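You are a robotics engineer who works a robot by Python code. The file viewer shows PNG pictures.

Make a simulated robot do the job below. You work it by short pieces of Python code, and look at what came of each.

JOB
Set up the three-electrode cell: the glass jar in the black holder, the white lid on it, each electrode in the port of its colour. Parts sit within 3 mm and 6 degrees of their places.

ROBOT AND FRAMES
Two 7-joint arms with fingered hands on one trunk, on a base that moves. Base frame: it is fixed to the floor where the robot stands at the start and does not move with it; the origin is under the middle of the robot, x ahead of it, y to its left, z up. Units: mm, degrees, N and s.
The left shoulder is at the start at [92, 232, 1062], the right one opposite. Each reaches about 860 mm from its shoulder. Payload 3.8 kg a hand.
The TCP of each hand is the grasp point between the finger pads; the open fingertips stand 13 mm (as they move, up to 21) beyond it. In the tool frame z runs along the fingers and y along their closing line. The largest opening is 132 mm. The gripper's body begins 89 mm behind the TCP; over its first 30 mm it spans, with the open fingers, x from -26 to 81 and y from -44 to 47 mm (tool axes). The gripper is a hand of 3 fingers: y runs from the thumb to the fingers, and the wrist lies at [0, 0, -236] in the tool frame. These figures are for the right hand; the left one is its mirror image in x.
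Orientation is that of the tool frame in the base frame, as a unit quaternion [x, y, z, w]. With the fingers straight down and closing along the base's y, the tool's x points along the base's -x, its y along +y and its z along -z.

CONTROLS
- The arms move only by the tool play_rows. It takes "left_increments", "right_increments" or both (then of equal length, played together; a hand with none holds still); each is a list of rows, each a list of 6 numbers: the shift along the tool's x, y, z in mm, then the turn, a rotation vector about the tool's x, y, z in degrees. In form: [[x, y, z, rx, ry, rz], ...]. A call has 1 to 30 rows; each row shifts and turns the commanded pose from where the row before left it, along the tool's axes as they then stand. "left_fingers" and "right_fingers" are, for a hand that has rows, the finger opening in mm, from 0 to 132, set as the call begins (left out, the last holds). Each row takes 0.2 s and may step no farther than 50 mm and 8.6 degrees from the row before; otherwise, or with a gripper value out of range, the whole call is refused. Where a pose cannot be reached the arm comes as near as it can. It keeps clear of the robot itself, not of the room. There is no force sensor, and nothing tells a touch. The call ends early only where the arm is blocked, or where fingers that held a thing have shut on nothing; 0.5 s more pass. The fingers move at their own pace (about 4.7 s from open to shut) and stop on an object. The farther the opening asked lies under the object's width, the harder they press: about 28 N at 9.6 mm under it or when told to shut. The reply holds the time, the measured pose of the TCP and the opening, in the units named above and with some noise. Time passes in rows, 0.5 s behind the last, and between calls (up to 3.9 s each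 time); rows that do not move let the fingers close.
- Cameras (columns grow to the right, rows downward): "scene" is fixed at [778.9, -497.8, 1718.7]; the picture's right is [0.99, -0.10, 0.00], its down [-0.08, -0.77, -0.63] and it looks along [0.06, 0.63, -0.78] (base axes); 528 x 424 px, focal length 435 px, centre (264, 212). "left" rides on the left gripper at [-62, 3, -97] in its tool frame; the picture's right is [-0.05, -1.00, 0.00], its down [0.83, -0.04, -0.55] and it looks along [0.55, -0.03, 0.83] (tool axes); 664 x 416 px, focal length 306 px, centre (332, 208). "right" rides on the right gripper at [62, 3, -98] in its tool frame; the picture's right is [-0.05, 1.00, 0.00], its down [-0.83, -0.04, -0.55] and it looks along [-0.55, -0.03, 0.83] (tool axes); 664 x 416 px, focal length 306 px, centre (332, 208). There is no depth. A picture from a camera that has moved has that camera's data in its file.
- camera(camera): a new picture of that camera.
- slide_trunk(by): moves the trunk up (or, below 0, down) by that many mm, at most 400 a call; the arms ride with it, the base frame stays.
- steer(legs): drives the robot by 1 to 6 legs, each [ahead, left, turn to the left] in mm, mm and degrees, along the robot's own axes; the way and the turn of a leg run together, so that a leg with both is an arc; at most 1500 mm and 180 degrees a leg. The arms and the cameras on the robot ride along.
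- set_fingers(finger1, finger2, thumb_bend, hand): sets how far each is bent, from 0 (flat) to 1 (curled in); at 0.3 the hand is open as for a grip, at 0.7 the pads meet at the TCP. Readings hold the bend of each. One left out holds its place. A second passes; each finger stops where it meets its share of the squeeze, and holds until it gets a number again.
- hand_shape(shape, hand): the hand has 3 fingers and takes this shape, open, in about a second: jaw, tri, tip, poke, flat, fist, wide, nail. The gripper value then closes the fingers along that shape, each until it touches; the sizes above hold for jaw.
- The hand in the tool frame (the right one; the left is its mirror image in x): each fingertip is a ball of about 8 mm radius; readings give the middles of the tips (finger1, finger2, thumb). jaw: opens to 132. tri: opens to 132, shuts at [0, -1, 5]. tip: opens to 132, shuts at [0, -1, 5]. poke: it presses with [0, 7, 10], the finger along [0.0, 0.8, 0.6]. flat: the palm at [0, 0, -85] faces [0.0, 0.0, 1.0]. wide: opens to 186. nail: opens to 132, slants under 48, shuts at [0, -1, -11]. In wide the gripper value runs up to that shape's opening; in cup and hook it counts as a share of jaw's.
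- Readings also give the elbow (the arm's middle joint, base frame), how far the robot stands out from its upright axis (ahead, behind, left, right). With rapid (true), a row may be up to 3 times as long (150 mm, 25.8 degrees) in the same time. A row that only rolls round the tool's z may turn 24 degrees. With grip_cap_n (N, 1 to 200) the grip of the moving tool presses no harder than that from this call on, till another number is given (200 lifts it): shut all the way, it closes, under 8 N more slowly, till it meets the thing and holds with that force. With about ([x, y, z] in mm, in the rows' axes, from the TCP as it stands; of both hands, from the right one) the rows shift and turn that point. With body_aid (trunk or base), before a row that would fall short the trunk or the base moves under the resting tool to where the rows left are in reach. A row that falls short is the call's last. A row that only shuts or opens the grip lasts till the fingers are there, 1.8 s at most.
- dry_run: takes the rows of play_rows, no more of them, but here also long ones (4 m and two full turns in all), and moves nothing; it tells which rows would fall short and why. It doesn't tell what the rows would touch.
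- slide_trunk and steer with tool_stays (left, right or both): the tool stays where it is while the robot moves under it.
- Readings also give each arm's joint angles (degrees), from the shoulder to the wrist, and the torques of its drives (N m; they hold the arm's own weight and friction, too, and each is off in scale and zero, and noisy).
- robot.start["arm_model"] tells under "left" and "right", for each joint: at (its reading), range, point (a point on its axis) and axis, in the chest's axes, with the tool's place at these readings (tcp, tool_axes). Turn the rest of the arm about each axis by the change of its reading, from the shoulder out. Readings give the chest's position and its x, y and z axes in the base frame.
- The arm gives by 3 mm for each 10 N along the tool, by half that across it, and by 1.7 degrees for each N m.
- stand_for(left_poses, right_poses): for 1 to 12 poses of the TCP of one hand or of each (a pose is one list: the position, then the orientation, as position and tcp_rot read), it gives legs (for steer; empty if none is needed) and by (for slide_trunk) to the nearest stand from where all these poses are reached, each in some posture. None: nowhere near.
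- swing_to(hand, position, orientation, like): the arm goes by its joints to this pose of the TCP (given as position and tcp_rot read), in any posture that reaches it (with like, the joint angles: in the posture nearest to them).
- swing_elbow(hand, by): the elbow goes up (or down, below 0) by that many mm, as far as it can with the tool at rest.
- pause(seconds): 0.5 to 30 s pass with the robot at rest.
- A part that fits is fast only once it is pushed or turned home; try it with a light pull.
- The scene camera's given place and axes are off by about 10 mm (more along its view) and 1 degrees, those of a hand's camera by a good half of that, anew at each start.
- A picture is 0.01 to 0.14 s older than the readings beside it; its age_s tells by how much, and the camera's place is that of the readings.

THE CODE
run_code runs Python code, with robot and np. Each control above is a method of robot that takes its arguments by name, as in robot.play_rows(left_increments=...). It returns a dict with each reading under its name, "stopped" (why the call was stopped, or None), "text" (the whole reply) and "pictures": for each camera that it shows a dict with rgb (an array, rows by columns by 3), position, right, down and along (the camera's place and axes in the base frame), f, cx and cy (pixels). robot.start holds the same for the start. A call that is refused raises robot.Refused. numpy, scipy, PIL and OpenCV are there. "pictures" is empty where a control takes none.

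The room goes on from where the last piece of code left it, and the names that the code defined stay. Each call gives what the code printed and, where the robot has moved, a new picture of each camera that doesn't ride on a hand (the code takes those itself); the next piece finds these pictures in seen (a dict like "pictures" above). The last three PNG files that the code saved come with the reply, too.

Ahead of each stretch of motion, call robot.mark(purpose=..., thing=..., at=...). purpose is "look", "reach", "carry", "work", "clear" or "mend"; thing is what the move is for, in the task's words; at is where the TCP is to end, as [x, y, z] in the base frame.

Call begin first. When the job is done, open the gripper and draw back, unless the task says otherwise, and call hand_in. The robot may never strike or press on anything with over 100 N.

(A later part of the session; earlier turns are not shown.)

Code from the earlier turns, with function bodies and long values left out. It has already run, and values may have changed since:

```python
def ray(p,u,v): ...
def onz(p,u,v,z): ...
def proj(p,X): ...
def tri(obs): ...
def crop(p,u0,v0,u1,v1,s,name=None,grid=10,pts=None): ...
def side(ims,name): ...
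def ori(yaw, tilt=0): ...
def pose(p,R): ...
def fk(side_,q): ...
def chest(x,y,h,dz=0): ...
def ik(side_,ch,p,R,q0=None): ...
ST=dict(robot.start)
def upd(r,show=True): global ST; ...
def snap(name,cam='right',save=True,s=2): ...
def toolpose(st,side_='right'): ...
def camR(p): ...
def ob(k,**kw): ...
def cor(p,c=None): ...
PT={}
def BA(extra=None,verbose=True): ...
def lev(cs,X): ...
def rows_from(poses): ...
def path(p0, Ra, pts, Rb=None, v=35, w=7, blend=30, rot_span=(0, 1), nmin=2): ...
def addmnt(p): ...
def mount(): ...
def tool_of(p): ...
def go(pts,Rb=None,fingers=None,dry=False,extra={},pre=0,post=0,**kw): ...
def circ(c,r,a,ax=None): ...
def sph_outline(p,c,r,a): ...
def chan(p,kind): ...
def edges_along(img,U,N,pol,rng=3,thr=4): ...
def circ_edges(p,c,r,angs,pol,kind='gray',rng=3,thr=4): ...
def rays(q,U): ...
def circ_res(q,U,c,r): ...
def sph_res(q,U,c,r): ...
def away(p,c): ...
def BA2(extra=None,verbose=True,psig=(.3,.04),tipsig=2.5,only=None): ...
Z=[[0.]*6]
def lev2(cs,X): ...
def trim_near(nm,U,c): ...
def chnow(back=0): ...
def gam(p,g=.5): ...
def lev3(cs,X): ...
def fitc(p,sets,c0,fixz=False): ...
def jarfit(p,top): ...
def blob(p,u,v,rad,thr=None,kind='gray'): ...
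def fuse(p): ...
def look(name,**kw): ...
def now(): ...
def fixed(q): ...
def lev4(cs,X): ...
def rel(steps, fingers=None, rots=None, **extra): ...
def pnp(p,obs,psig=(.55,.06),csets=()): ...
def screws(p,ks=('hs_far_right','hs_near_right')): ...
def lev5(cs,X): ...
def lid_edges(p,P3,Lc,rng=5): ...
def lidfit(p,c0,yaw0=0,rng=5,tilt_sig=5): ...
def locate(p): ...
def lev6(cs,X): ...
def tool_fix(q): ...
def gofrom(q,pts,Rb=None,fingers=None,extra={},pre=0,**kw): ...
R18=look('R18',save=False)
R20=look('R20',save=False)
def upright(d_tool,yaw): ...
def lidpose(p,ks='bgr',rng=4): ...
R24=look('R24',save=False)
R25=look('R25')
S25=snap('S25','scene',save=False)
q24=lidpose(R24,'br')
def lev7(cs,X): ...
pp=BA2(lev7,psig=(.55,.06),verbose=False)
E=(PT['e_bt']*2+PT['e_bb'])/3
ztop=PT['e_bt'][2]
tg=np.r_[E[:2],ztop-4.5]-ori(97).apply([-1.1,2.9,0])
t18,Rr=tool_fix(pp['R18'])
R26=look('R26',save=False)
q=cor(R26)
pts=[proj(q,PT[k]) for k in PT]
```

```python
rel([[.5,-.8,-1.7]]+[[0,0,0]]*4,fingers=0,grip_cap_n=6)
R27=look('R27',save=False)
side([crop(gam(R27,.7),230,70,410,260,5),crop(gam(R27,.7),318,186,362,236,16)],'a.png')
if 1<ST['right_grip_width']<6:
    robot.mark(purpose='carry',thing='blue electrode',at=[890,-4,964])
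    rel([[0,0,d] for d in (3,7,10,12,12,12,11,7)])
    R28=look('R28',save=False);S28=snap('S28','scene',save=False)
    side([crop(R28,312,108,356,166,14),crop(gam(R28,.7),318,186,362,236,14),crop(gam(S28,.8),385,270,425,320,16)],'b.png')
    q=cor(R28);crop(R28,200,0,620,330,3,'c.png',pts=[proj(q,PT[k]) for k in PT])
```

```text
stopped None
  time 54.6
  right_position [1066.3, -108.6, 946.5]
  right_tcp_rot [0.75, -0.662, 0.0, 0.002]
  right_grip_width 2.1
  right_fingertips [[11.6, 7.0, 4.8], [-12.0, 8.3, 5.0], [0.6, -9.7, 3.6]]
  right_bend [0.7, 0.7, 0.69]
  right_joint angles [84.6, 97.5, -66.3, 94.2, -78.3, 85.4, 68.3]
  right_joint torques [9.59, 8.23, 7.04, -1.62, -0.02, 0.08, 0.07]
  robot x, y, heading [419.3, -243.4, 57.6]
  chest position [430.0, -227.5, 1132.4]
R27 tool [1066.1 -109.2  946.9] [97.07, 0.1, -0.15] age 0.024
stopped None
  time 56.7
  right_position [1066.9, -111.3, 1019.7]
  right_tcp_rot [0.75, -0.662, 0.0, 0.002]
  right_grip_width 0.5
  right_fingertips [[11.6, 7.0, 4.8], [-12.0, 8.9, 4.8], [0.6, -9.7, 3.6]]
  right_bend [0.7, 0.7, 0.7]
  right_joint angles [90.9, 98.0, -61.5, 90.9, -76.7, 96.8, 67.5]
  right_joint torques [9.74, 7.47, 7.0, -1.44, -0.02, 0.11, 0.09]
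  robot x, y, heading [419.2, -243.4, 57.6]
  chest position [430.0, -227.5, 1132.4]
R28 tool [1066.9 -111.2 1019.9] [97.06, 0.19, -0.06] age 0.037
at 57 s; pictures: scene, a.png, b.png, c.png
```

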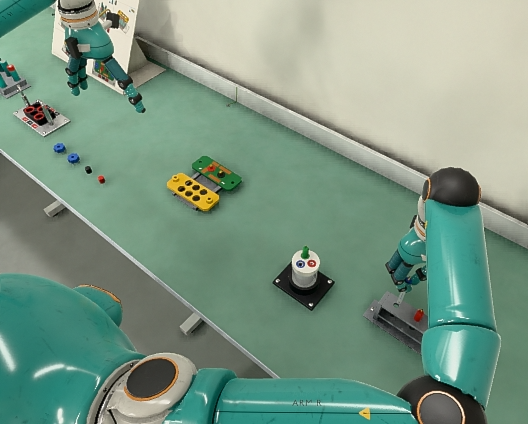

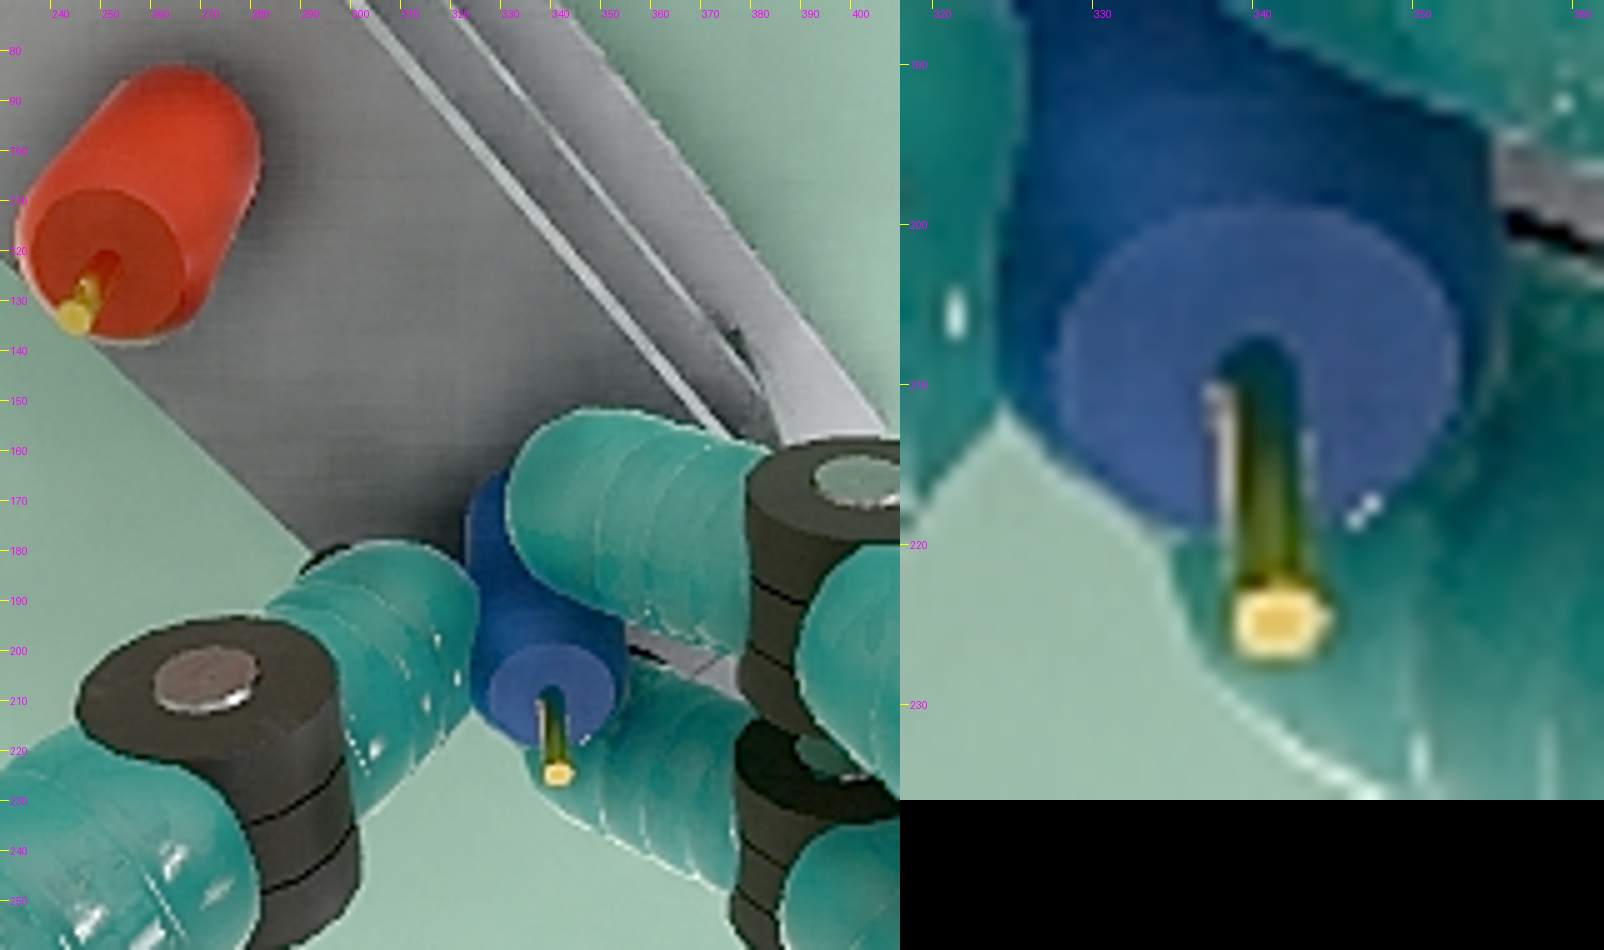

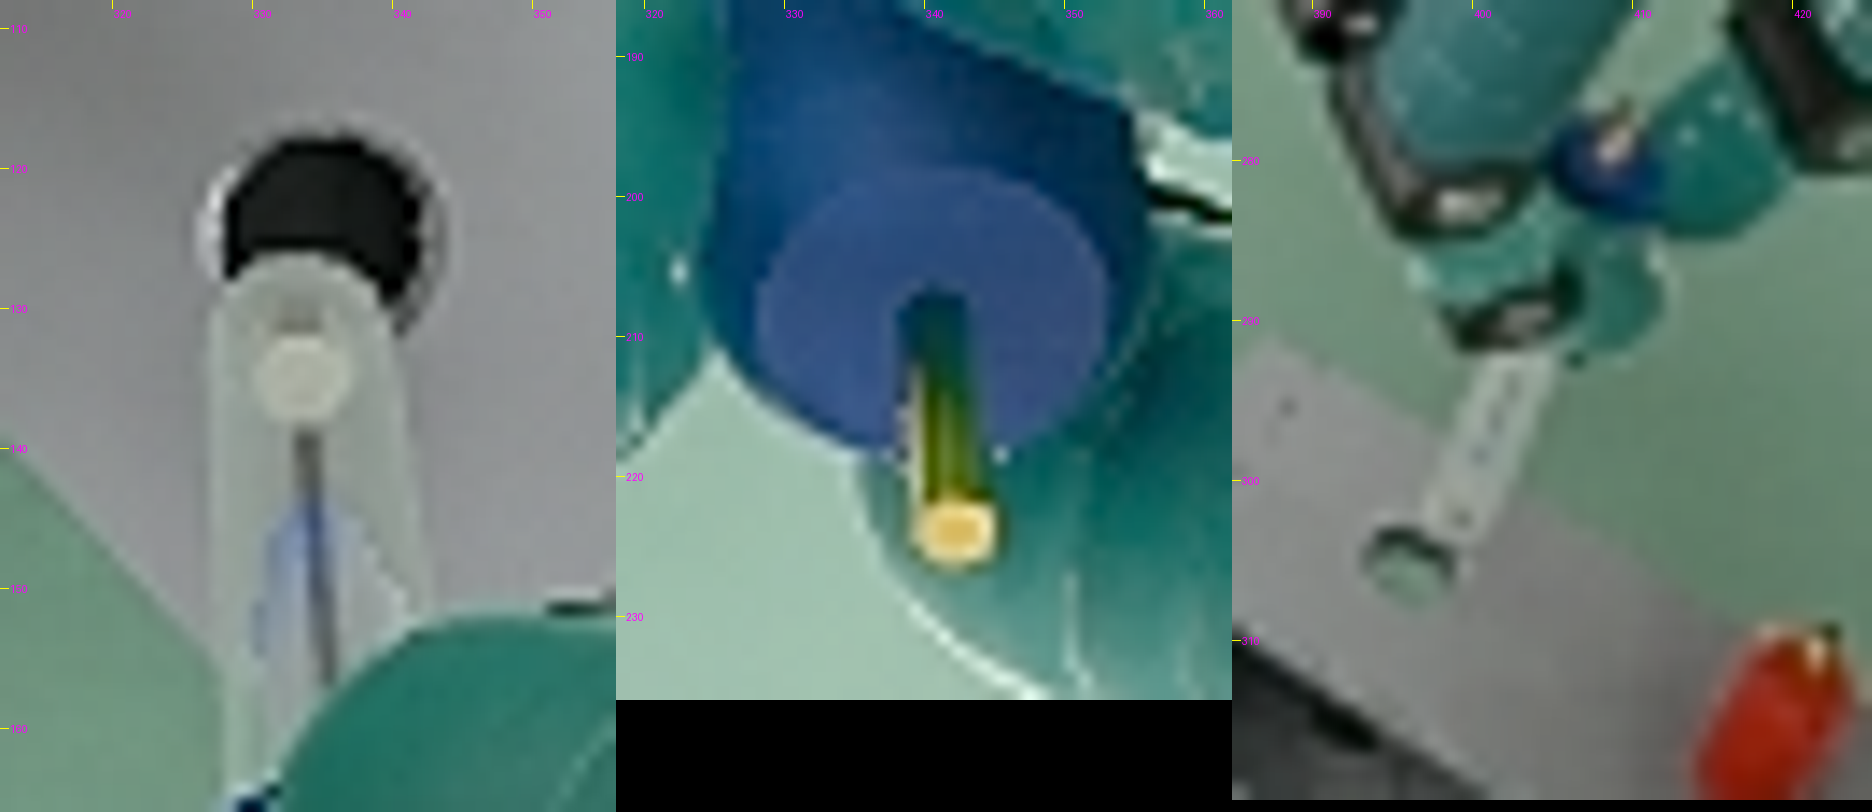

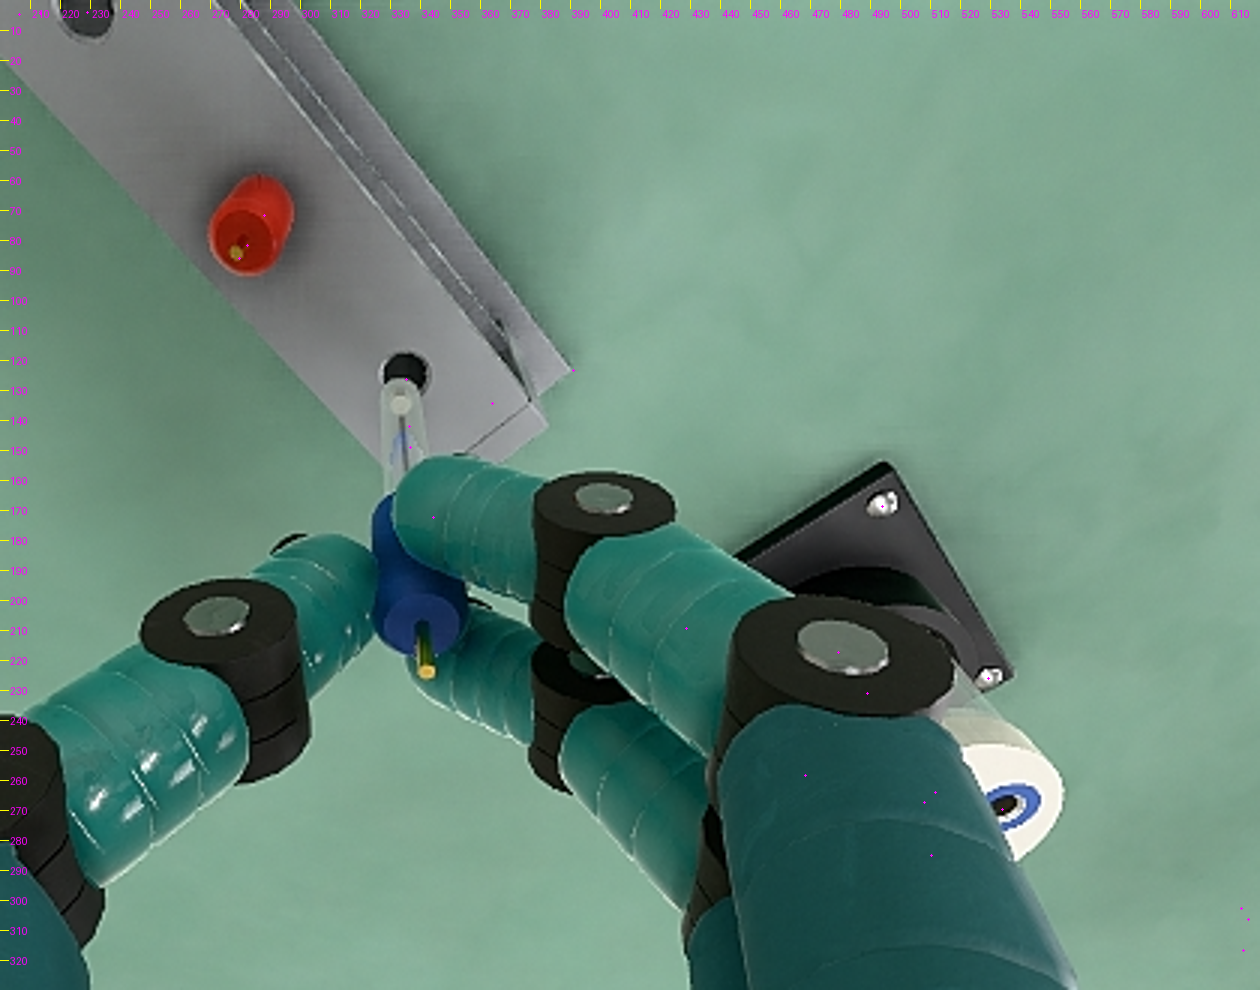

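```python
q28=pnp(R28,{'e_bb':(335,124.8),'e_rp':(278.7,84.1),'e_rt':(281.2,80),'hs_near_right':blob(R28,494,167.5,7),'hs_near_left':(530,225.5),'rackbase_nl':(390.5,122.7)})
t,R=tool_fix(q28);print(t);qs=cor(S28)
print('hole in scene',proj(qs,PT['e_bb']),'seen (396,305.4)')
for nm,a_,b_ in(('tip',(333.2,132),(399,302.8)),('frit',(333.4,133.8),(399.5,302.2)),('top',(340.6,208.1),(408.4,280.3))):
    X,e=tri([(q28,*a_),(qs,*b_)]);print(nm,R.inv().apply(X-t),e)
def tool_pt(q,uv,z):
    t,R=tool_fix(q);o,d=ray(q,*uv);o=R.inv().apply(o-t);d=R.inv().apply(d);return o+d*(z-o[2])/d[2]
top_t=tool_pt(q28,(340.6,208.1),-3.8);tip_t=tool_pt(q28,(333.2,132),84.4);print(top_t,tip_t,np.degrees((tip_t-top_t)[:2]/88),proj(qs,t+R.apply(tip_t)))
print('dia',np.linalg.norm(tool_pt(q28,(326.9,132),84.4)-tool_pt(q28,(339.8,132),84.4)))
Rb_=upright(tip_t-top_t,97);tg=PT['qb']+[0,0,4.5]-Rb_.apply(tip_t);print(tg)
gofrom(q28,[t+[-8,5,26],tg+[0,0,18],tg],Rb_,v=26,blend=14,rot_span=(.1,.9))
R29=look('R29',save=False);S29=snap('S29','scene',save=False)
side([crop(R29,240,10,420,250,4),crop(gam(S29,.8),285,215,330,280,15)],'a.png')
side([crop(R29,305,105,360,160,16),crop(gam(R29,.7),318,186,362,236,16)],'b.png')
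```

```text
pnp [0.48, 0.59, 0.84, -0.01, -0.02, 0.02] cost 4.5
[1066.4 -110.3 1019.5]
hole in scene [396.4 305.3] seen (396,305.4)
tip [-0.6  0.7 83.7] [array([-0.3, -1.3]), array([-0.2, -0.4])]
frit [-0.2  0.7 80.1] [array([-0.3, -1.7]), array([-0.2, -0.5])]
top [-0.2  3.1 -3.2] [array([ 0.4, -1.6]), array([ 0. , -0.4])]
[-0.5  2.9 -3.8] [-1.7  0.8 84.4] [-0.7 -1.4] [398.4 302.1]
dia 8.209098319058846
[ 889.6   -3.3 1029. ]
12 rows from [1066.4 -110.3 1019.5]
stopped None
  time 59.6
  right_position [889.0, -2.9, 1028.4]
  right_tcp_rot [0.749, -0.663, -0.004, 0.013]
  right_grip_width 0.5
  right_fingertips [[11.6, 7.0, 4.8], [-12.0, 8.9, 4.8], [0.6, -9.7, 3.6]]
  right_bend [0.7, 0.7, 0.7]
  right_joint angles [103.2, 80.0, -63.4, 106.8, -73.8, 99.3, 103.2]
  right_joint torques [12.12, 5.52, 6.76, -1.54, -0.04, 0.0, 0.07]
  robot x, y, heading [419.2, -243.4, 57.6]
  chest position [430.5, -227.7, 1132.9]
R29 tool [ 888.8   -3.2 1028.7] [96.99, 1.28, -0.85] age 0.032
at 60 s; pictures: scene, a.png, b.png
```

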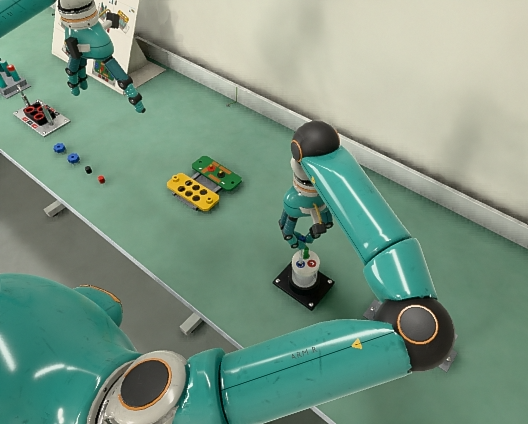

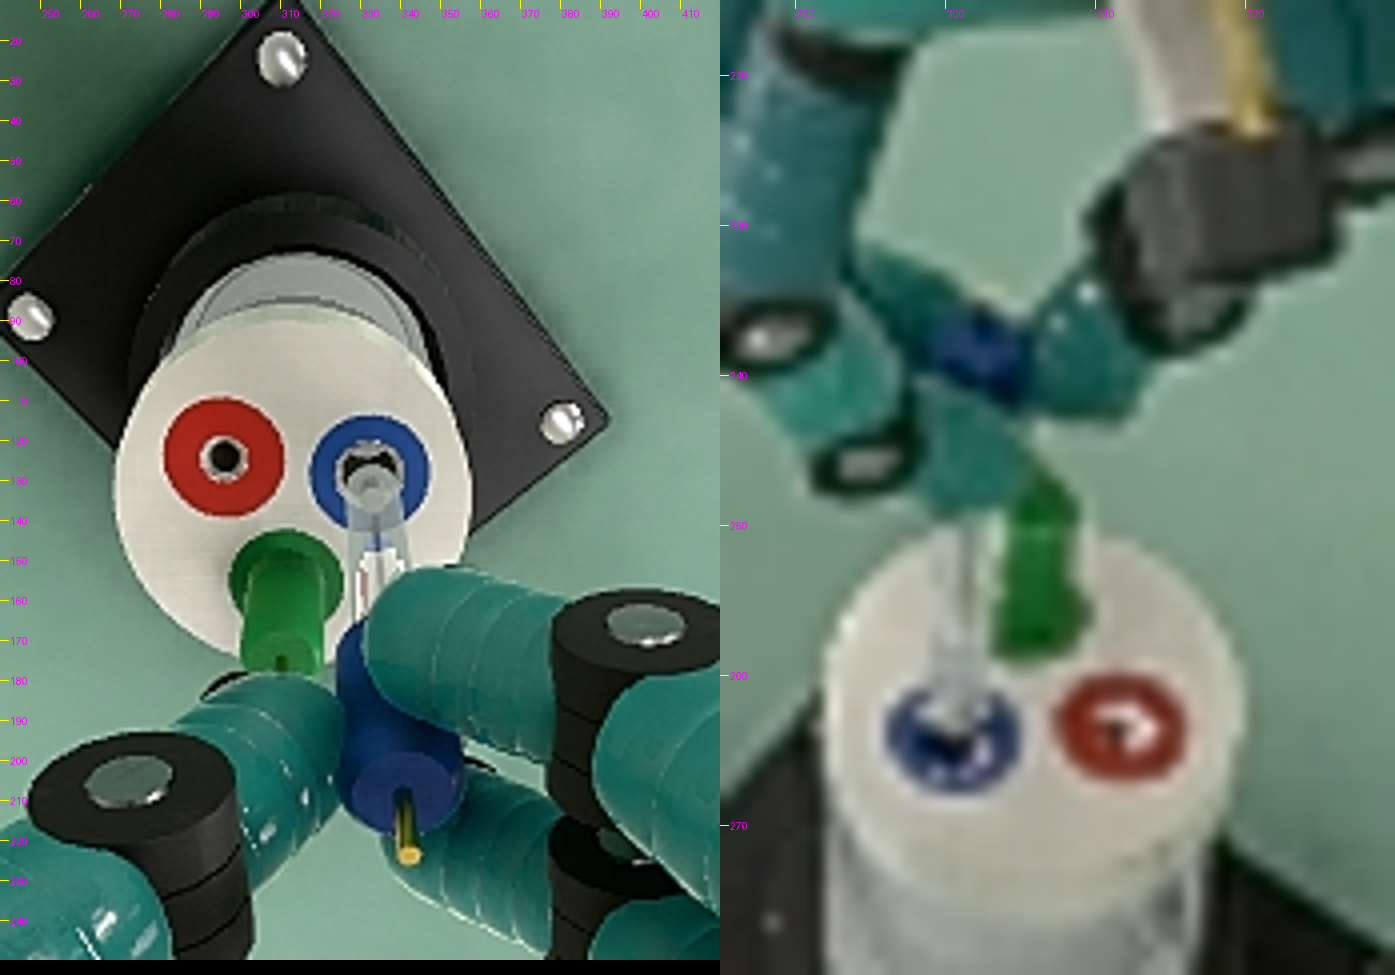

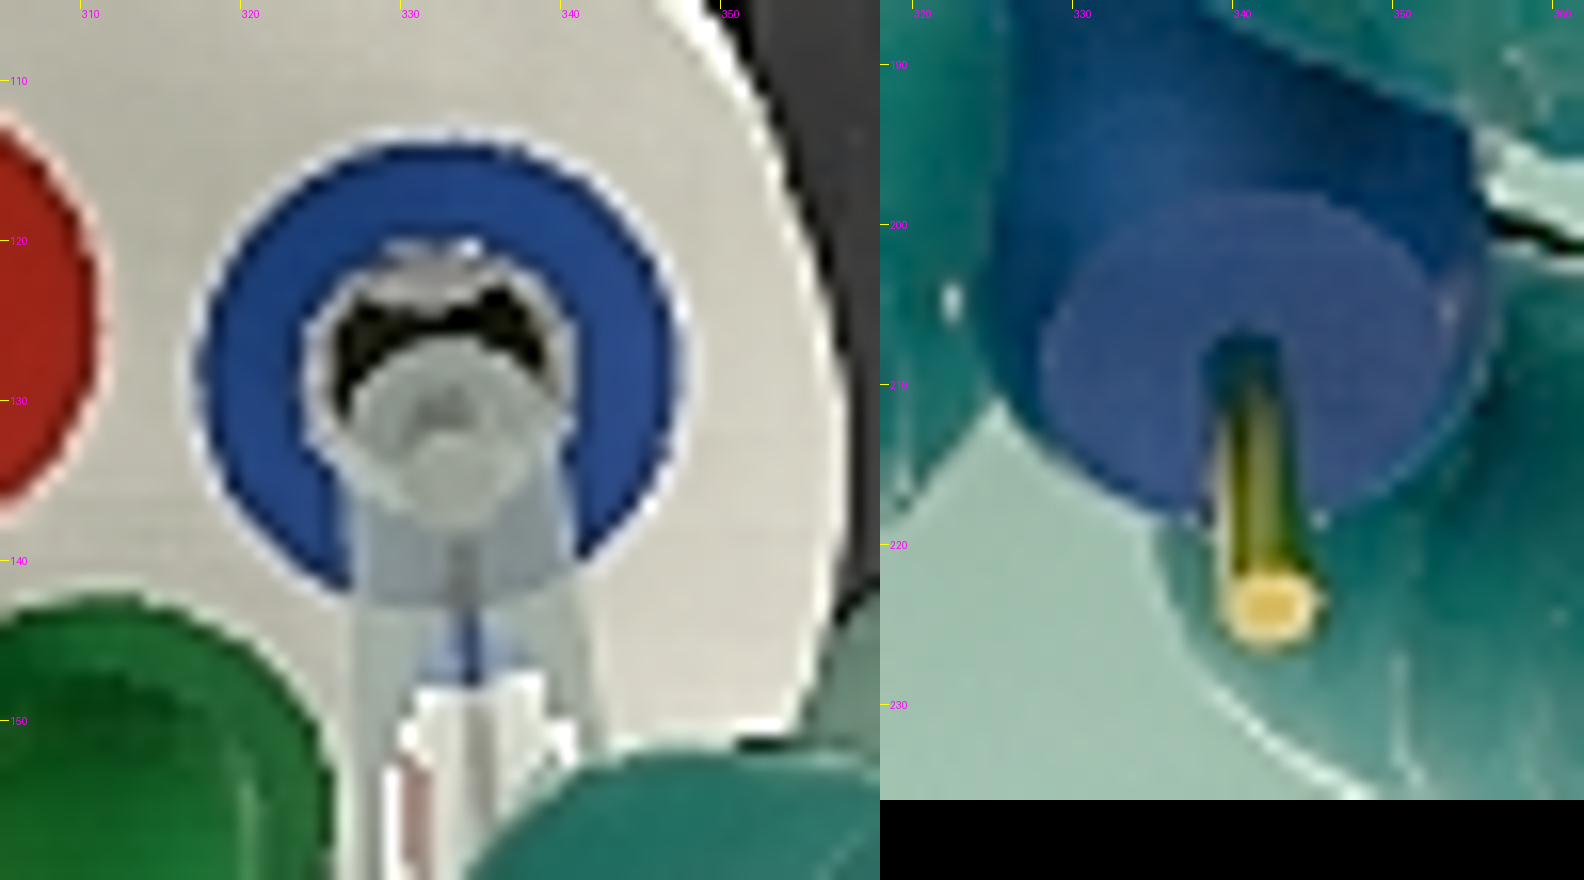

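```python
q29=lidpose(R29,'br');t,R=tool_fix(q29);print(t)
print('screws',{k:(proj(q29,PT[k])-uv).round(1).tolist() for k,uv in screws(R29,('hs_far_right','hs_near_right','hs_near_left')).items()})
d_tip=t+R.apply(tip_t)-PT['qb'];d_top=t+R.apply(top_t)-PT['qb'];print(d_tip,d_top,proj(cor(S29),t+R.apply(tip_t)))
assert np.linalg.norm(d_tip[:2])<2
c=-d_tip[:2]*.85
rel([np.r_[c,-1.5],[0,0,-2.5],[0,0,-3],[0,0,-4],[0,0,-5]])
R30=look('R30',save=False)
yel=lambda a:a[...,0]
p1=blob(R29,342.2,224,4.5,thr=200,kind=yel);p2=blob(R30,342.2,224,4.5,thr=200,kind=yel);print(p1,p2)
q30=lidpose(R30,'br');t,R=tool_fix(q30);d_tip=t+R.apply(tip_t)-PT['qb'];d_top=t+R.apply(top_t)-PT['qb'];print(d_tip,d_top)
ims=[crop(R30,270,70,390,250,5)]
if np.hypot(*np.subtract(p1,p2))<2:
    c=-(d_tip+d_top)[:2]/2*.7;dz=-(d_top[2]-28.3)+.3;print(c,dz)
    rel([np.r_[c*a,dz*b] for a,b in zip([.5,.5,0,0,0,0,0],[.13,.17,.19,.19,.16,.1,.06])])
    R31=look('R31',save=False);S31=snap('S31','scene',save=False);print(blob(R31,342.2,224,4.5,thr=200,kind=yel))
    ims+=[crop(R31,240,70,400,270,5),crop(S31,285,225,330,295,12)]
side(ims,'a.png')
```

```text
[29, 30] pnp [-0.45, 0.29, 0.19, -0.01, -0.02, -0.01] cost 2.4
[ 889.2   -2.8 1028.7]
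screws {'hs_far_right': [0.3, 0.3], 'hs_near_right': [0.3, 0.2], 'hs_near_left': [-0.1, -0.4]}
[-0.4  0.6  4.2] [-0.4  0.5 92.4] [300.5 262.8]
stopped None
  time 61.1
  right_position [891.0, -4.6, 1012.7]
  right_tcp_rot [0.749, -0.663, -0.004, 0.013]
  right_grip_width 0.5
  right_fingertips [[11.6, 7.0, 4.8], [-12.0, 8.9, 4.8], [0.6, -9.7, 3.6]]
  right_bend [0.7, 0.7, 0.7]
  right_joint angles [101.4, 80.4, -63.8, 107.9, -75.0, 97.4, 103.2]
  right_joint torques [12.06, 5.41, 6.78, -1.52, -0.04, 0.04, 0.05]
  robot x, y, heading [419.3, -243.4, 57.6]
  chest position [430.6, -227.7, 1132.8]
R30 tool [ 890.7   -4.3 1012.8] [96.92, 1.31, -0.84] age 0.029
(342.34, 223.82) (341.89, 223.12)
[26, 30] pnp [0.39, 0.24, 0.1, -0.01, 0.01, 0.0] cost 2.8
[  0.5  -0.6 -11.7] [ 0.7 -0.7 76.5]
[-0.4  0.5] -47.91345998631701
stopped None
  time 62.7
  right_position [890.7, -2.8, 963.9]
  right_tcp_rot [0.749, -0.663, -0.004, 0.013]
  right_grip_width 0.5
  right_fingertips [[11.6, 7.0, 4.8], [-12.0, 8.9, 4.8], [0.6, -9.7, 3.6]]
  right_bend [0.7, 0.7, 0.7]
  right_joint angles [96.2, 79.6, -65.5, 109.7, -79.3, 92.2, 103.5]
  right_joint torques [12.44, 5.65, 7.02, -1.7, -0.13, 0.0, 0.05]
  robot x, y, heading [419.2, -243.4, 57.6]
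  chest position [430.5, -227.7, 1132.8]
R31 tool [890.7  -2.2 964.3] [97.04, 1.26, -0.85] age 0.042
(341.52, 224.82)
at 63 s; pictures: scene, a.png
```

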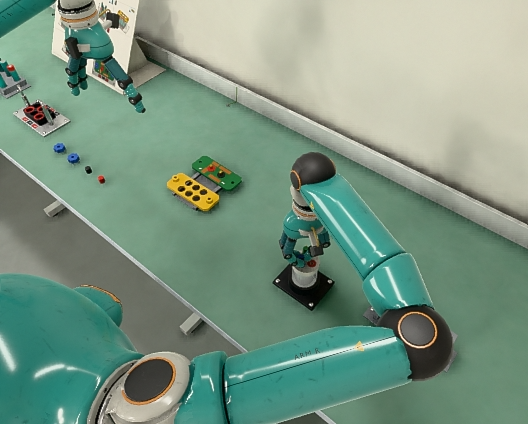

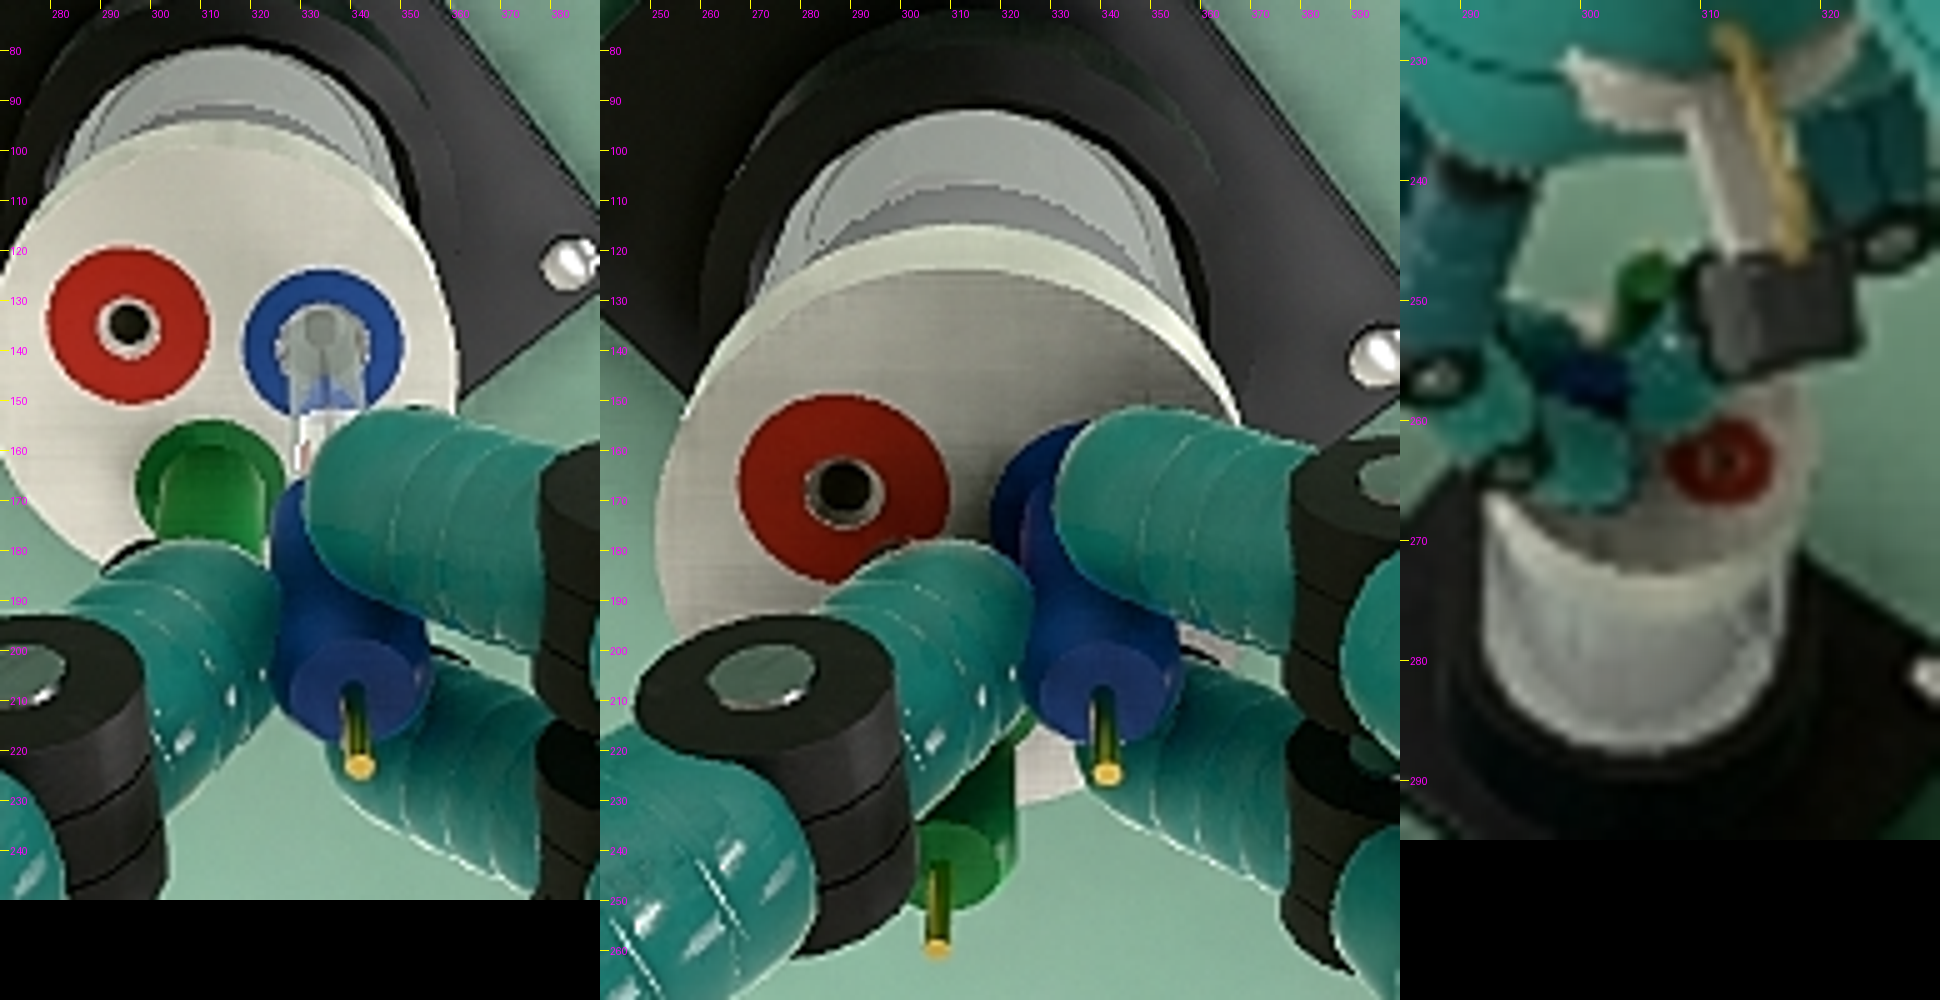

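```python
robot.mark(purpose='clear',thing='blue electrode',at=[890.5,-2.5,1002])
rel([[0,0,0],[0,0,0],[0,0,0],[0,0,4],[0,0,12],[0,0,14],[0,0,8]],fingers=22,grip_cap_n=12)
R32=look('R32',save=False)
E=(PT['e_rt']*2+PT['e_rb'])/3;tg=np.r_[E[:2],946.6]-ori(174).apply([-.7,2.9,0]);print(tg)
robot.mark(purpose='reach',thing='red electrode',at=[float(v) for v in tg])
assert ST['right_grip_width']>16
go([[960,-45,1010],tg+[0,0,48],tg+[0,0,28]],ori(174),blend=25,w=8,rot_span=(0,.92))
R33=look('R33',save=False);S33=snap('S33','scene',save=False)
side([crop(R32,240,50,400,220,5),crop(S33,270,235,345,315,10)],'a.png')
q=cor(R33);pts=[proj(q,PT[k]) for k in PT]
crop(R33,0,0,664,416,2,'b.png',pts=pts,grid=50)
ub=proj(q,PT['e_bt']).astype(int)
side([crop(gam(R33,.7),316,132,362,210,11,pts=pts),crop(gam(R33,.7),ub[0]-25,ub[1]-45,ub[0]+30,ub[1]+25,11,pts=pts)],'c.png')
```

```text
stopped None
  time 65.1
  right_position [890.9, -2.9, 1005.1]
  right_tcp_rot [0.749, -0.663, -0.004, 0.012]
  right_grip_width 23.8
  right_fingertips [[12.1, 20.0, 4.7], [-11.9, 19.4, 4.6], [0.0, -19.8, 3.4]]
  right_bend [0.63, 0.63, 0.63]
  right_joint angles [99.9, 79.9, -63.3, 107.9, -76.0, 96.9, 103.2]
  right_joint torques [12.33, 4.9, 6.78, -1.76, 0.02, 0.15, 0.08]
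  robot x, y, heading [419.2, -243.4, 57.6]
  chest position [430.5, -227.7, 1132.9]
R32 tool [ 891.1   -2.4 1005. ] [96.92, 1.23, -0.81] age 0.038
[1096.4 -138.2  946.6]
14 rows
stopped None
  time 68.3
  right_position [1095.5, -138.4, 973.3]
  right_tcp_rot [0.999, -0.051, -0.002, -0.002]
  right_grip_width 23.8
  right_fingertips [[12.1, 20.0, 4.7], [-11.9, 19.4, 4.6], [0.0, -19.8, 3.4]]
  right_bend [0.63, 0.63, 0.63]
  right_joint angles [80.8, 100.5, -60.0, 88.9, -76.8, 89.3, -16.3]
  right_joint torques [8.87, 8.92, 6.85, -1.55, -0.06, 0.0, 0.11]
  robot x, y, heading [419.2, -243.4, 57.6]
  chest position [430.6, -227.7, 1132.8]
["right joints allow a turn about the tool's z of: [180.0, -150.0]"]
R33 tool [1096.5 -138.1  973.2] [174.2, 0.26, 0.22] age 0.032
at 68 s; pictures: scene, a.png, b.png, c.png
```

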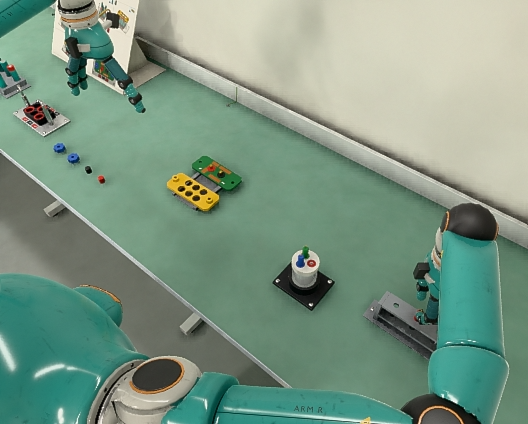

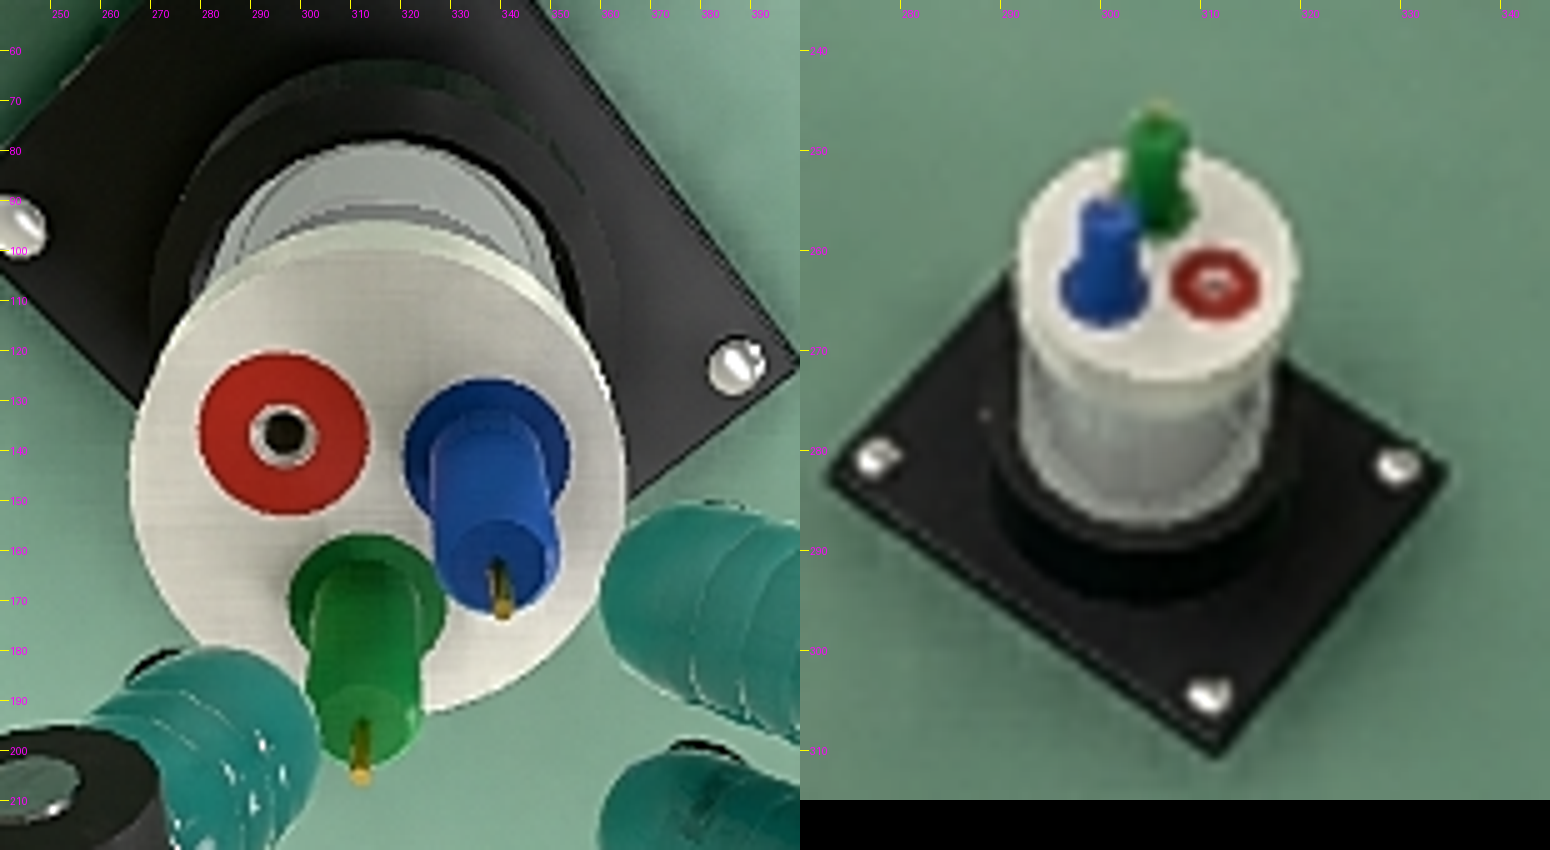

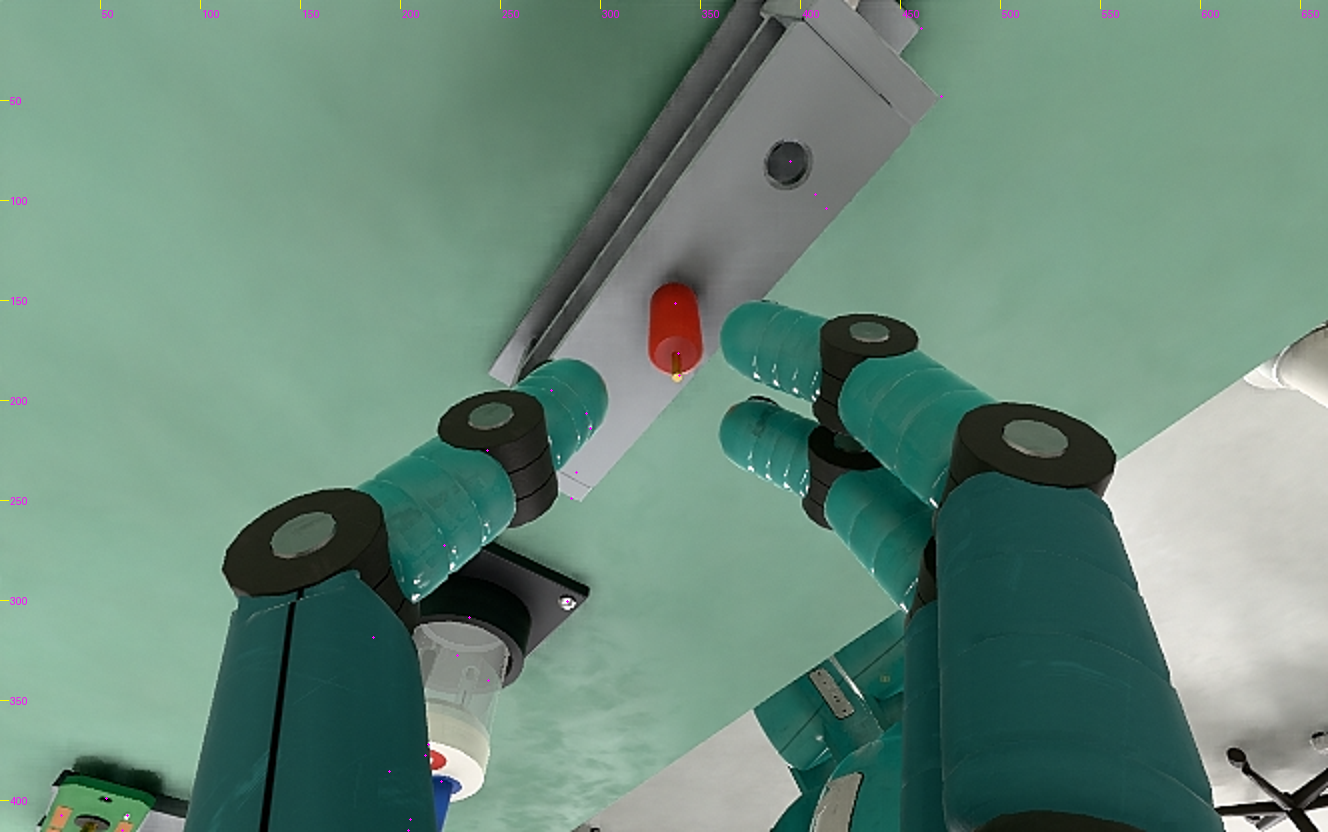

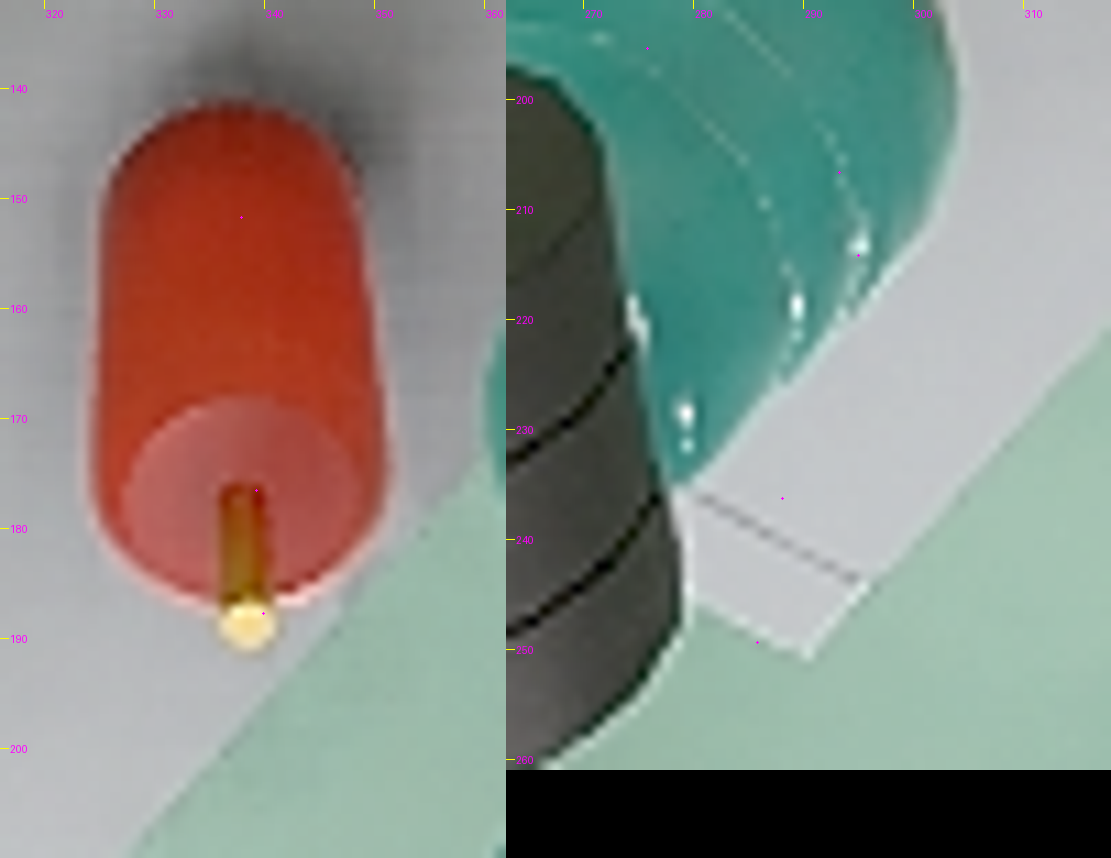

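```python
q33=pnp(R33,{'e_rt':(337.9,177.4),'e_rp':(338.4,188.8),'e_gb':(394.2,82),'hs_near_right':blob(R33,283.5,301.5,6.5),'racktop_nr':(469.3,48.3)})
t,R=tool_fix(q33);d=tg-t;print(t,d)
rel([d*[.6,.6,.18],d*[.4,.4,.36],d*[0,0,.32],d*[0,0,.14]],fingers=18)
R34=look('R34',save=False)
q=cor(R34);pts=[proj(q,PT[k]) for k in PT]
side([crop(gam(R34,.7),280,70,440,260,5,pts=pts),crop(gam(R34,.7),318,186,362,236,16)],'a.png')
```

```text
pnp [0.73, -0.21, 0.3, 0.12, -0.06, 0.11] cost 23.4
[1096.7 -138.7  972.7] [ -0.3   0.6 -26.1]
stopped None
  time 69.6
  right_position [1095.2, -137.1, 947.4]
  right_tcp_rot [0.999, -0.051, -0.002, -0.002]
  right_grip_width 17.5
  right_fingertips [[12.0, 18.0, 5.5], [-11.8, 16.2, 5.6], [-0.4, -17.6, 4.0]]
  right_bend [0.65, 0.65, 0.64]
  right_joint angles [83.8, 100.8, -67.5, 90.2, -76.4, 84.5, -16.1]
  right_joint torques [8.57, 8.76, 7.06, -1.85, -0.03, -0.01, 0.05]
  robot x, y, heading [419.3, -243.4, 57.6]
  chest position [430.9, -228.2, 1132.0]
R34 tool [1096.  -137.4  947.6] [174.12, 0.24, 0.23] age 0.046
at 70 s; pictures: scene, a.png
```

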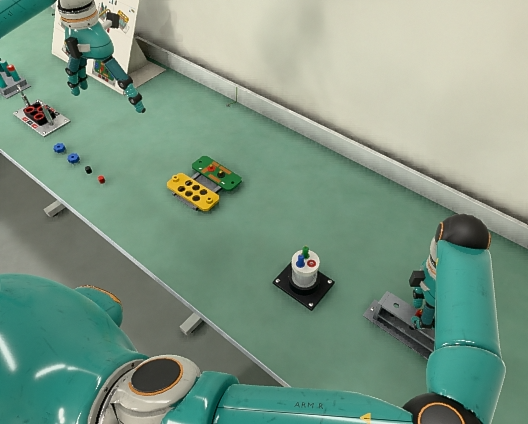

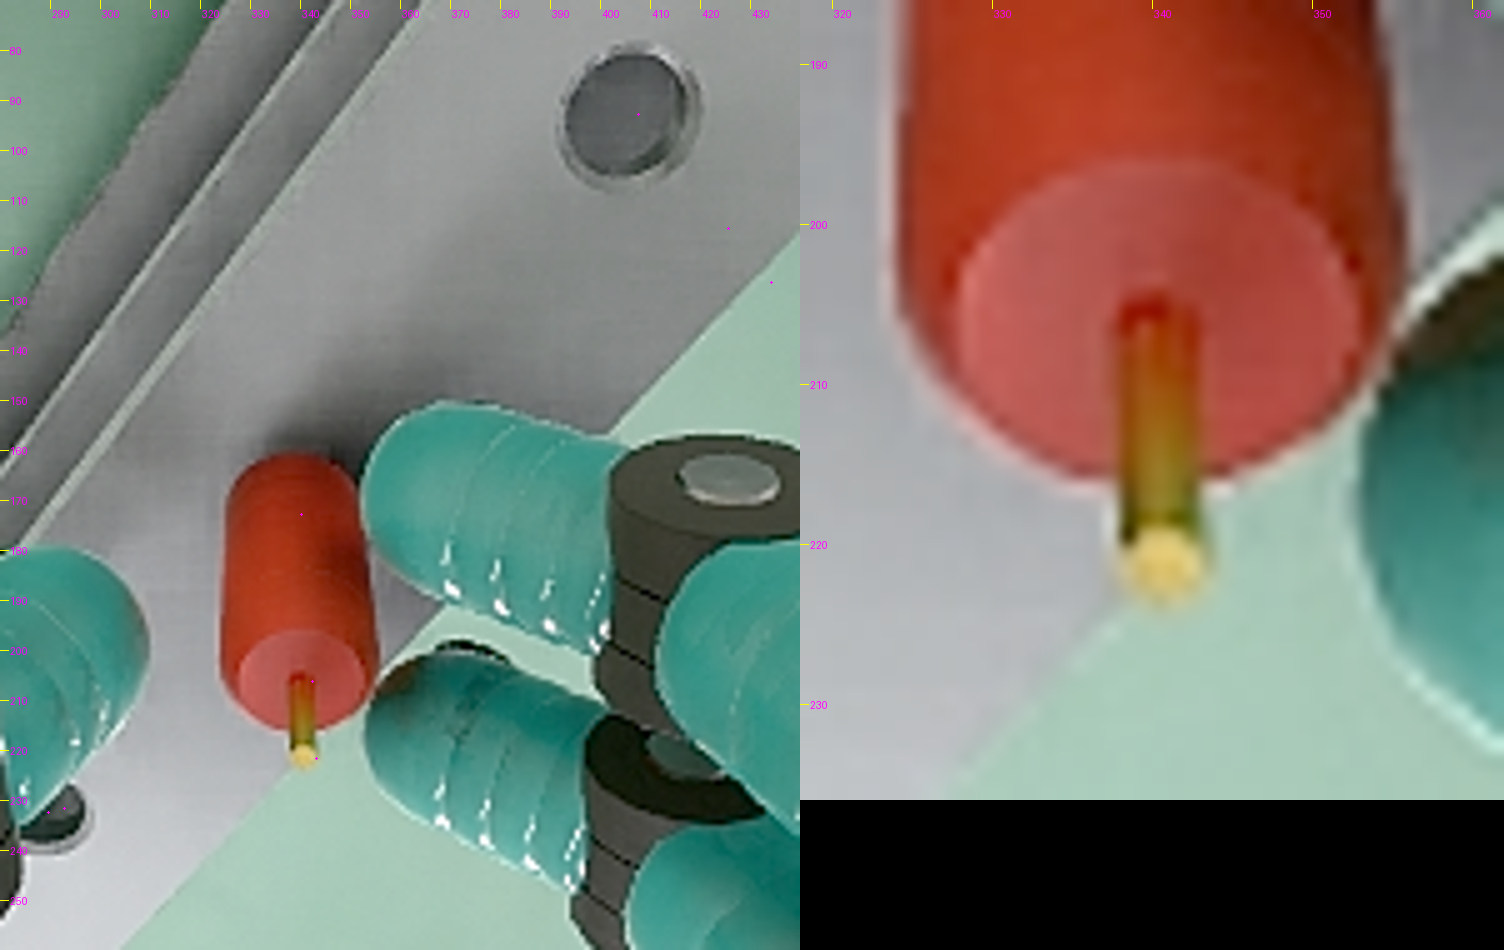

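```python
upd(robot.play_rows(right_increments=Z,right_fingers=0,grip_cap_n=6))
R35=look('R35',save=False)
side([crop(gam(R35,.7),280,70,440,260,5),crop(gam(R35,.7),318,186,362,236,16)],'a.png')
robot.mark(purpose='carry',thing='red electrode',at=[911,-1.5,965])
rel([[0,0,d] for d in (3,7,10,12,12,12,11,7)])
R36=look('R36',save=False);S36=snap('S36','scene',save=False)
side([crop(R36,312,108,356,166,14),crop(gam(R36,.7),318,186,362,236,14),crop(gam(S36,.8),405,280,445,330,16)],'b.png')
q=cor(R36);crop(R36,180,0,480,400,3,'c.png',pts=[proj(q,PT[k]) for k in PT])
```

```text
stopped None
  time 70.8
  right_position [1095.3, -137.2, 947.3]
  right_tcp_rot [0.999, -0.051, -0.002, -0.002]
  right_grip_width 2.2
  right_fingertips [[12.0, 9.2, 5.4], [-12.1, 9.3, 5.0], [-0.6, -9.9, 3.6]]
  right_bend [0.69, 0.7, 0.69]
  right_joint angles [83.8, 100.8, -67.5, 90.2, -76.4, 84.5, -16.1]
  right_joint torques [8.93, 8.79, 6.98, -1.88, 0.0, 0.05, 0.06]
  robot x, y, heading [419.3, -243.4, 57.6]
  chest position [431.0, -228.2, 1132.0]
R35 tool [1096.1 -137.5  947.4] [174.12, 0.24, 0.23] age 0.027
stopped None
  time 72.9
  right_position [1095.9, -138.5, 1020.8]
  right_tcp_rot [0.999, -0.051, -0.002, -0.002]
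  right_grip_width 1.9
  right_fingertips [[12.0, 9.2, 5.4], [-12.1, 9.3, 5.0], [-0.6, -9.9, 3.6]]
  right_bend [0.69, 0.7, 0.69]
  right_joint angles [90.1, 100.7, -62.1, 86.5, -76.1, 96.5, -16.6]
  right_joint torques [9.61, 7.06, 7.19, -1.97, -0.06, 0.14, 0.02]
  robot x, y, heading [419.2, -243.4, 57.6]
  chest position [430.9, -228.2, 1132.0]
R36 tool [1095.4 -137.8 1020.9] [174.13, 0.23, 0.25] age 0.04
at 73 s; pictures: scene, a.png, b.png, c.png
```

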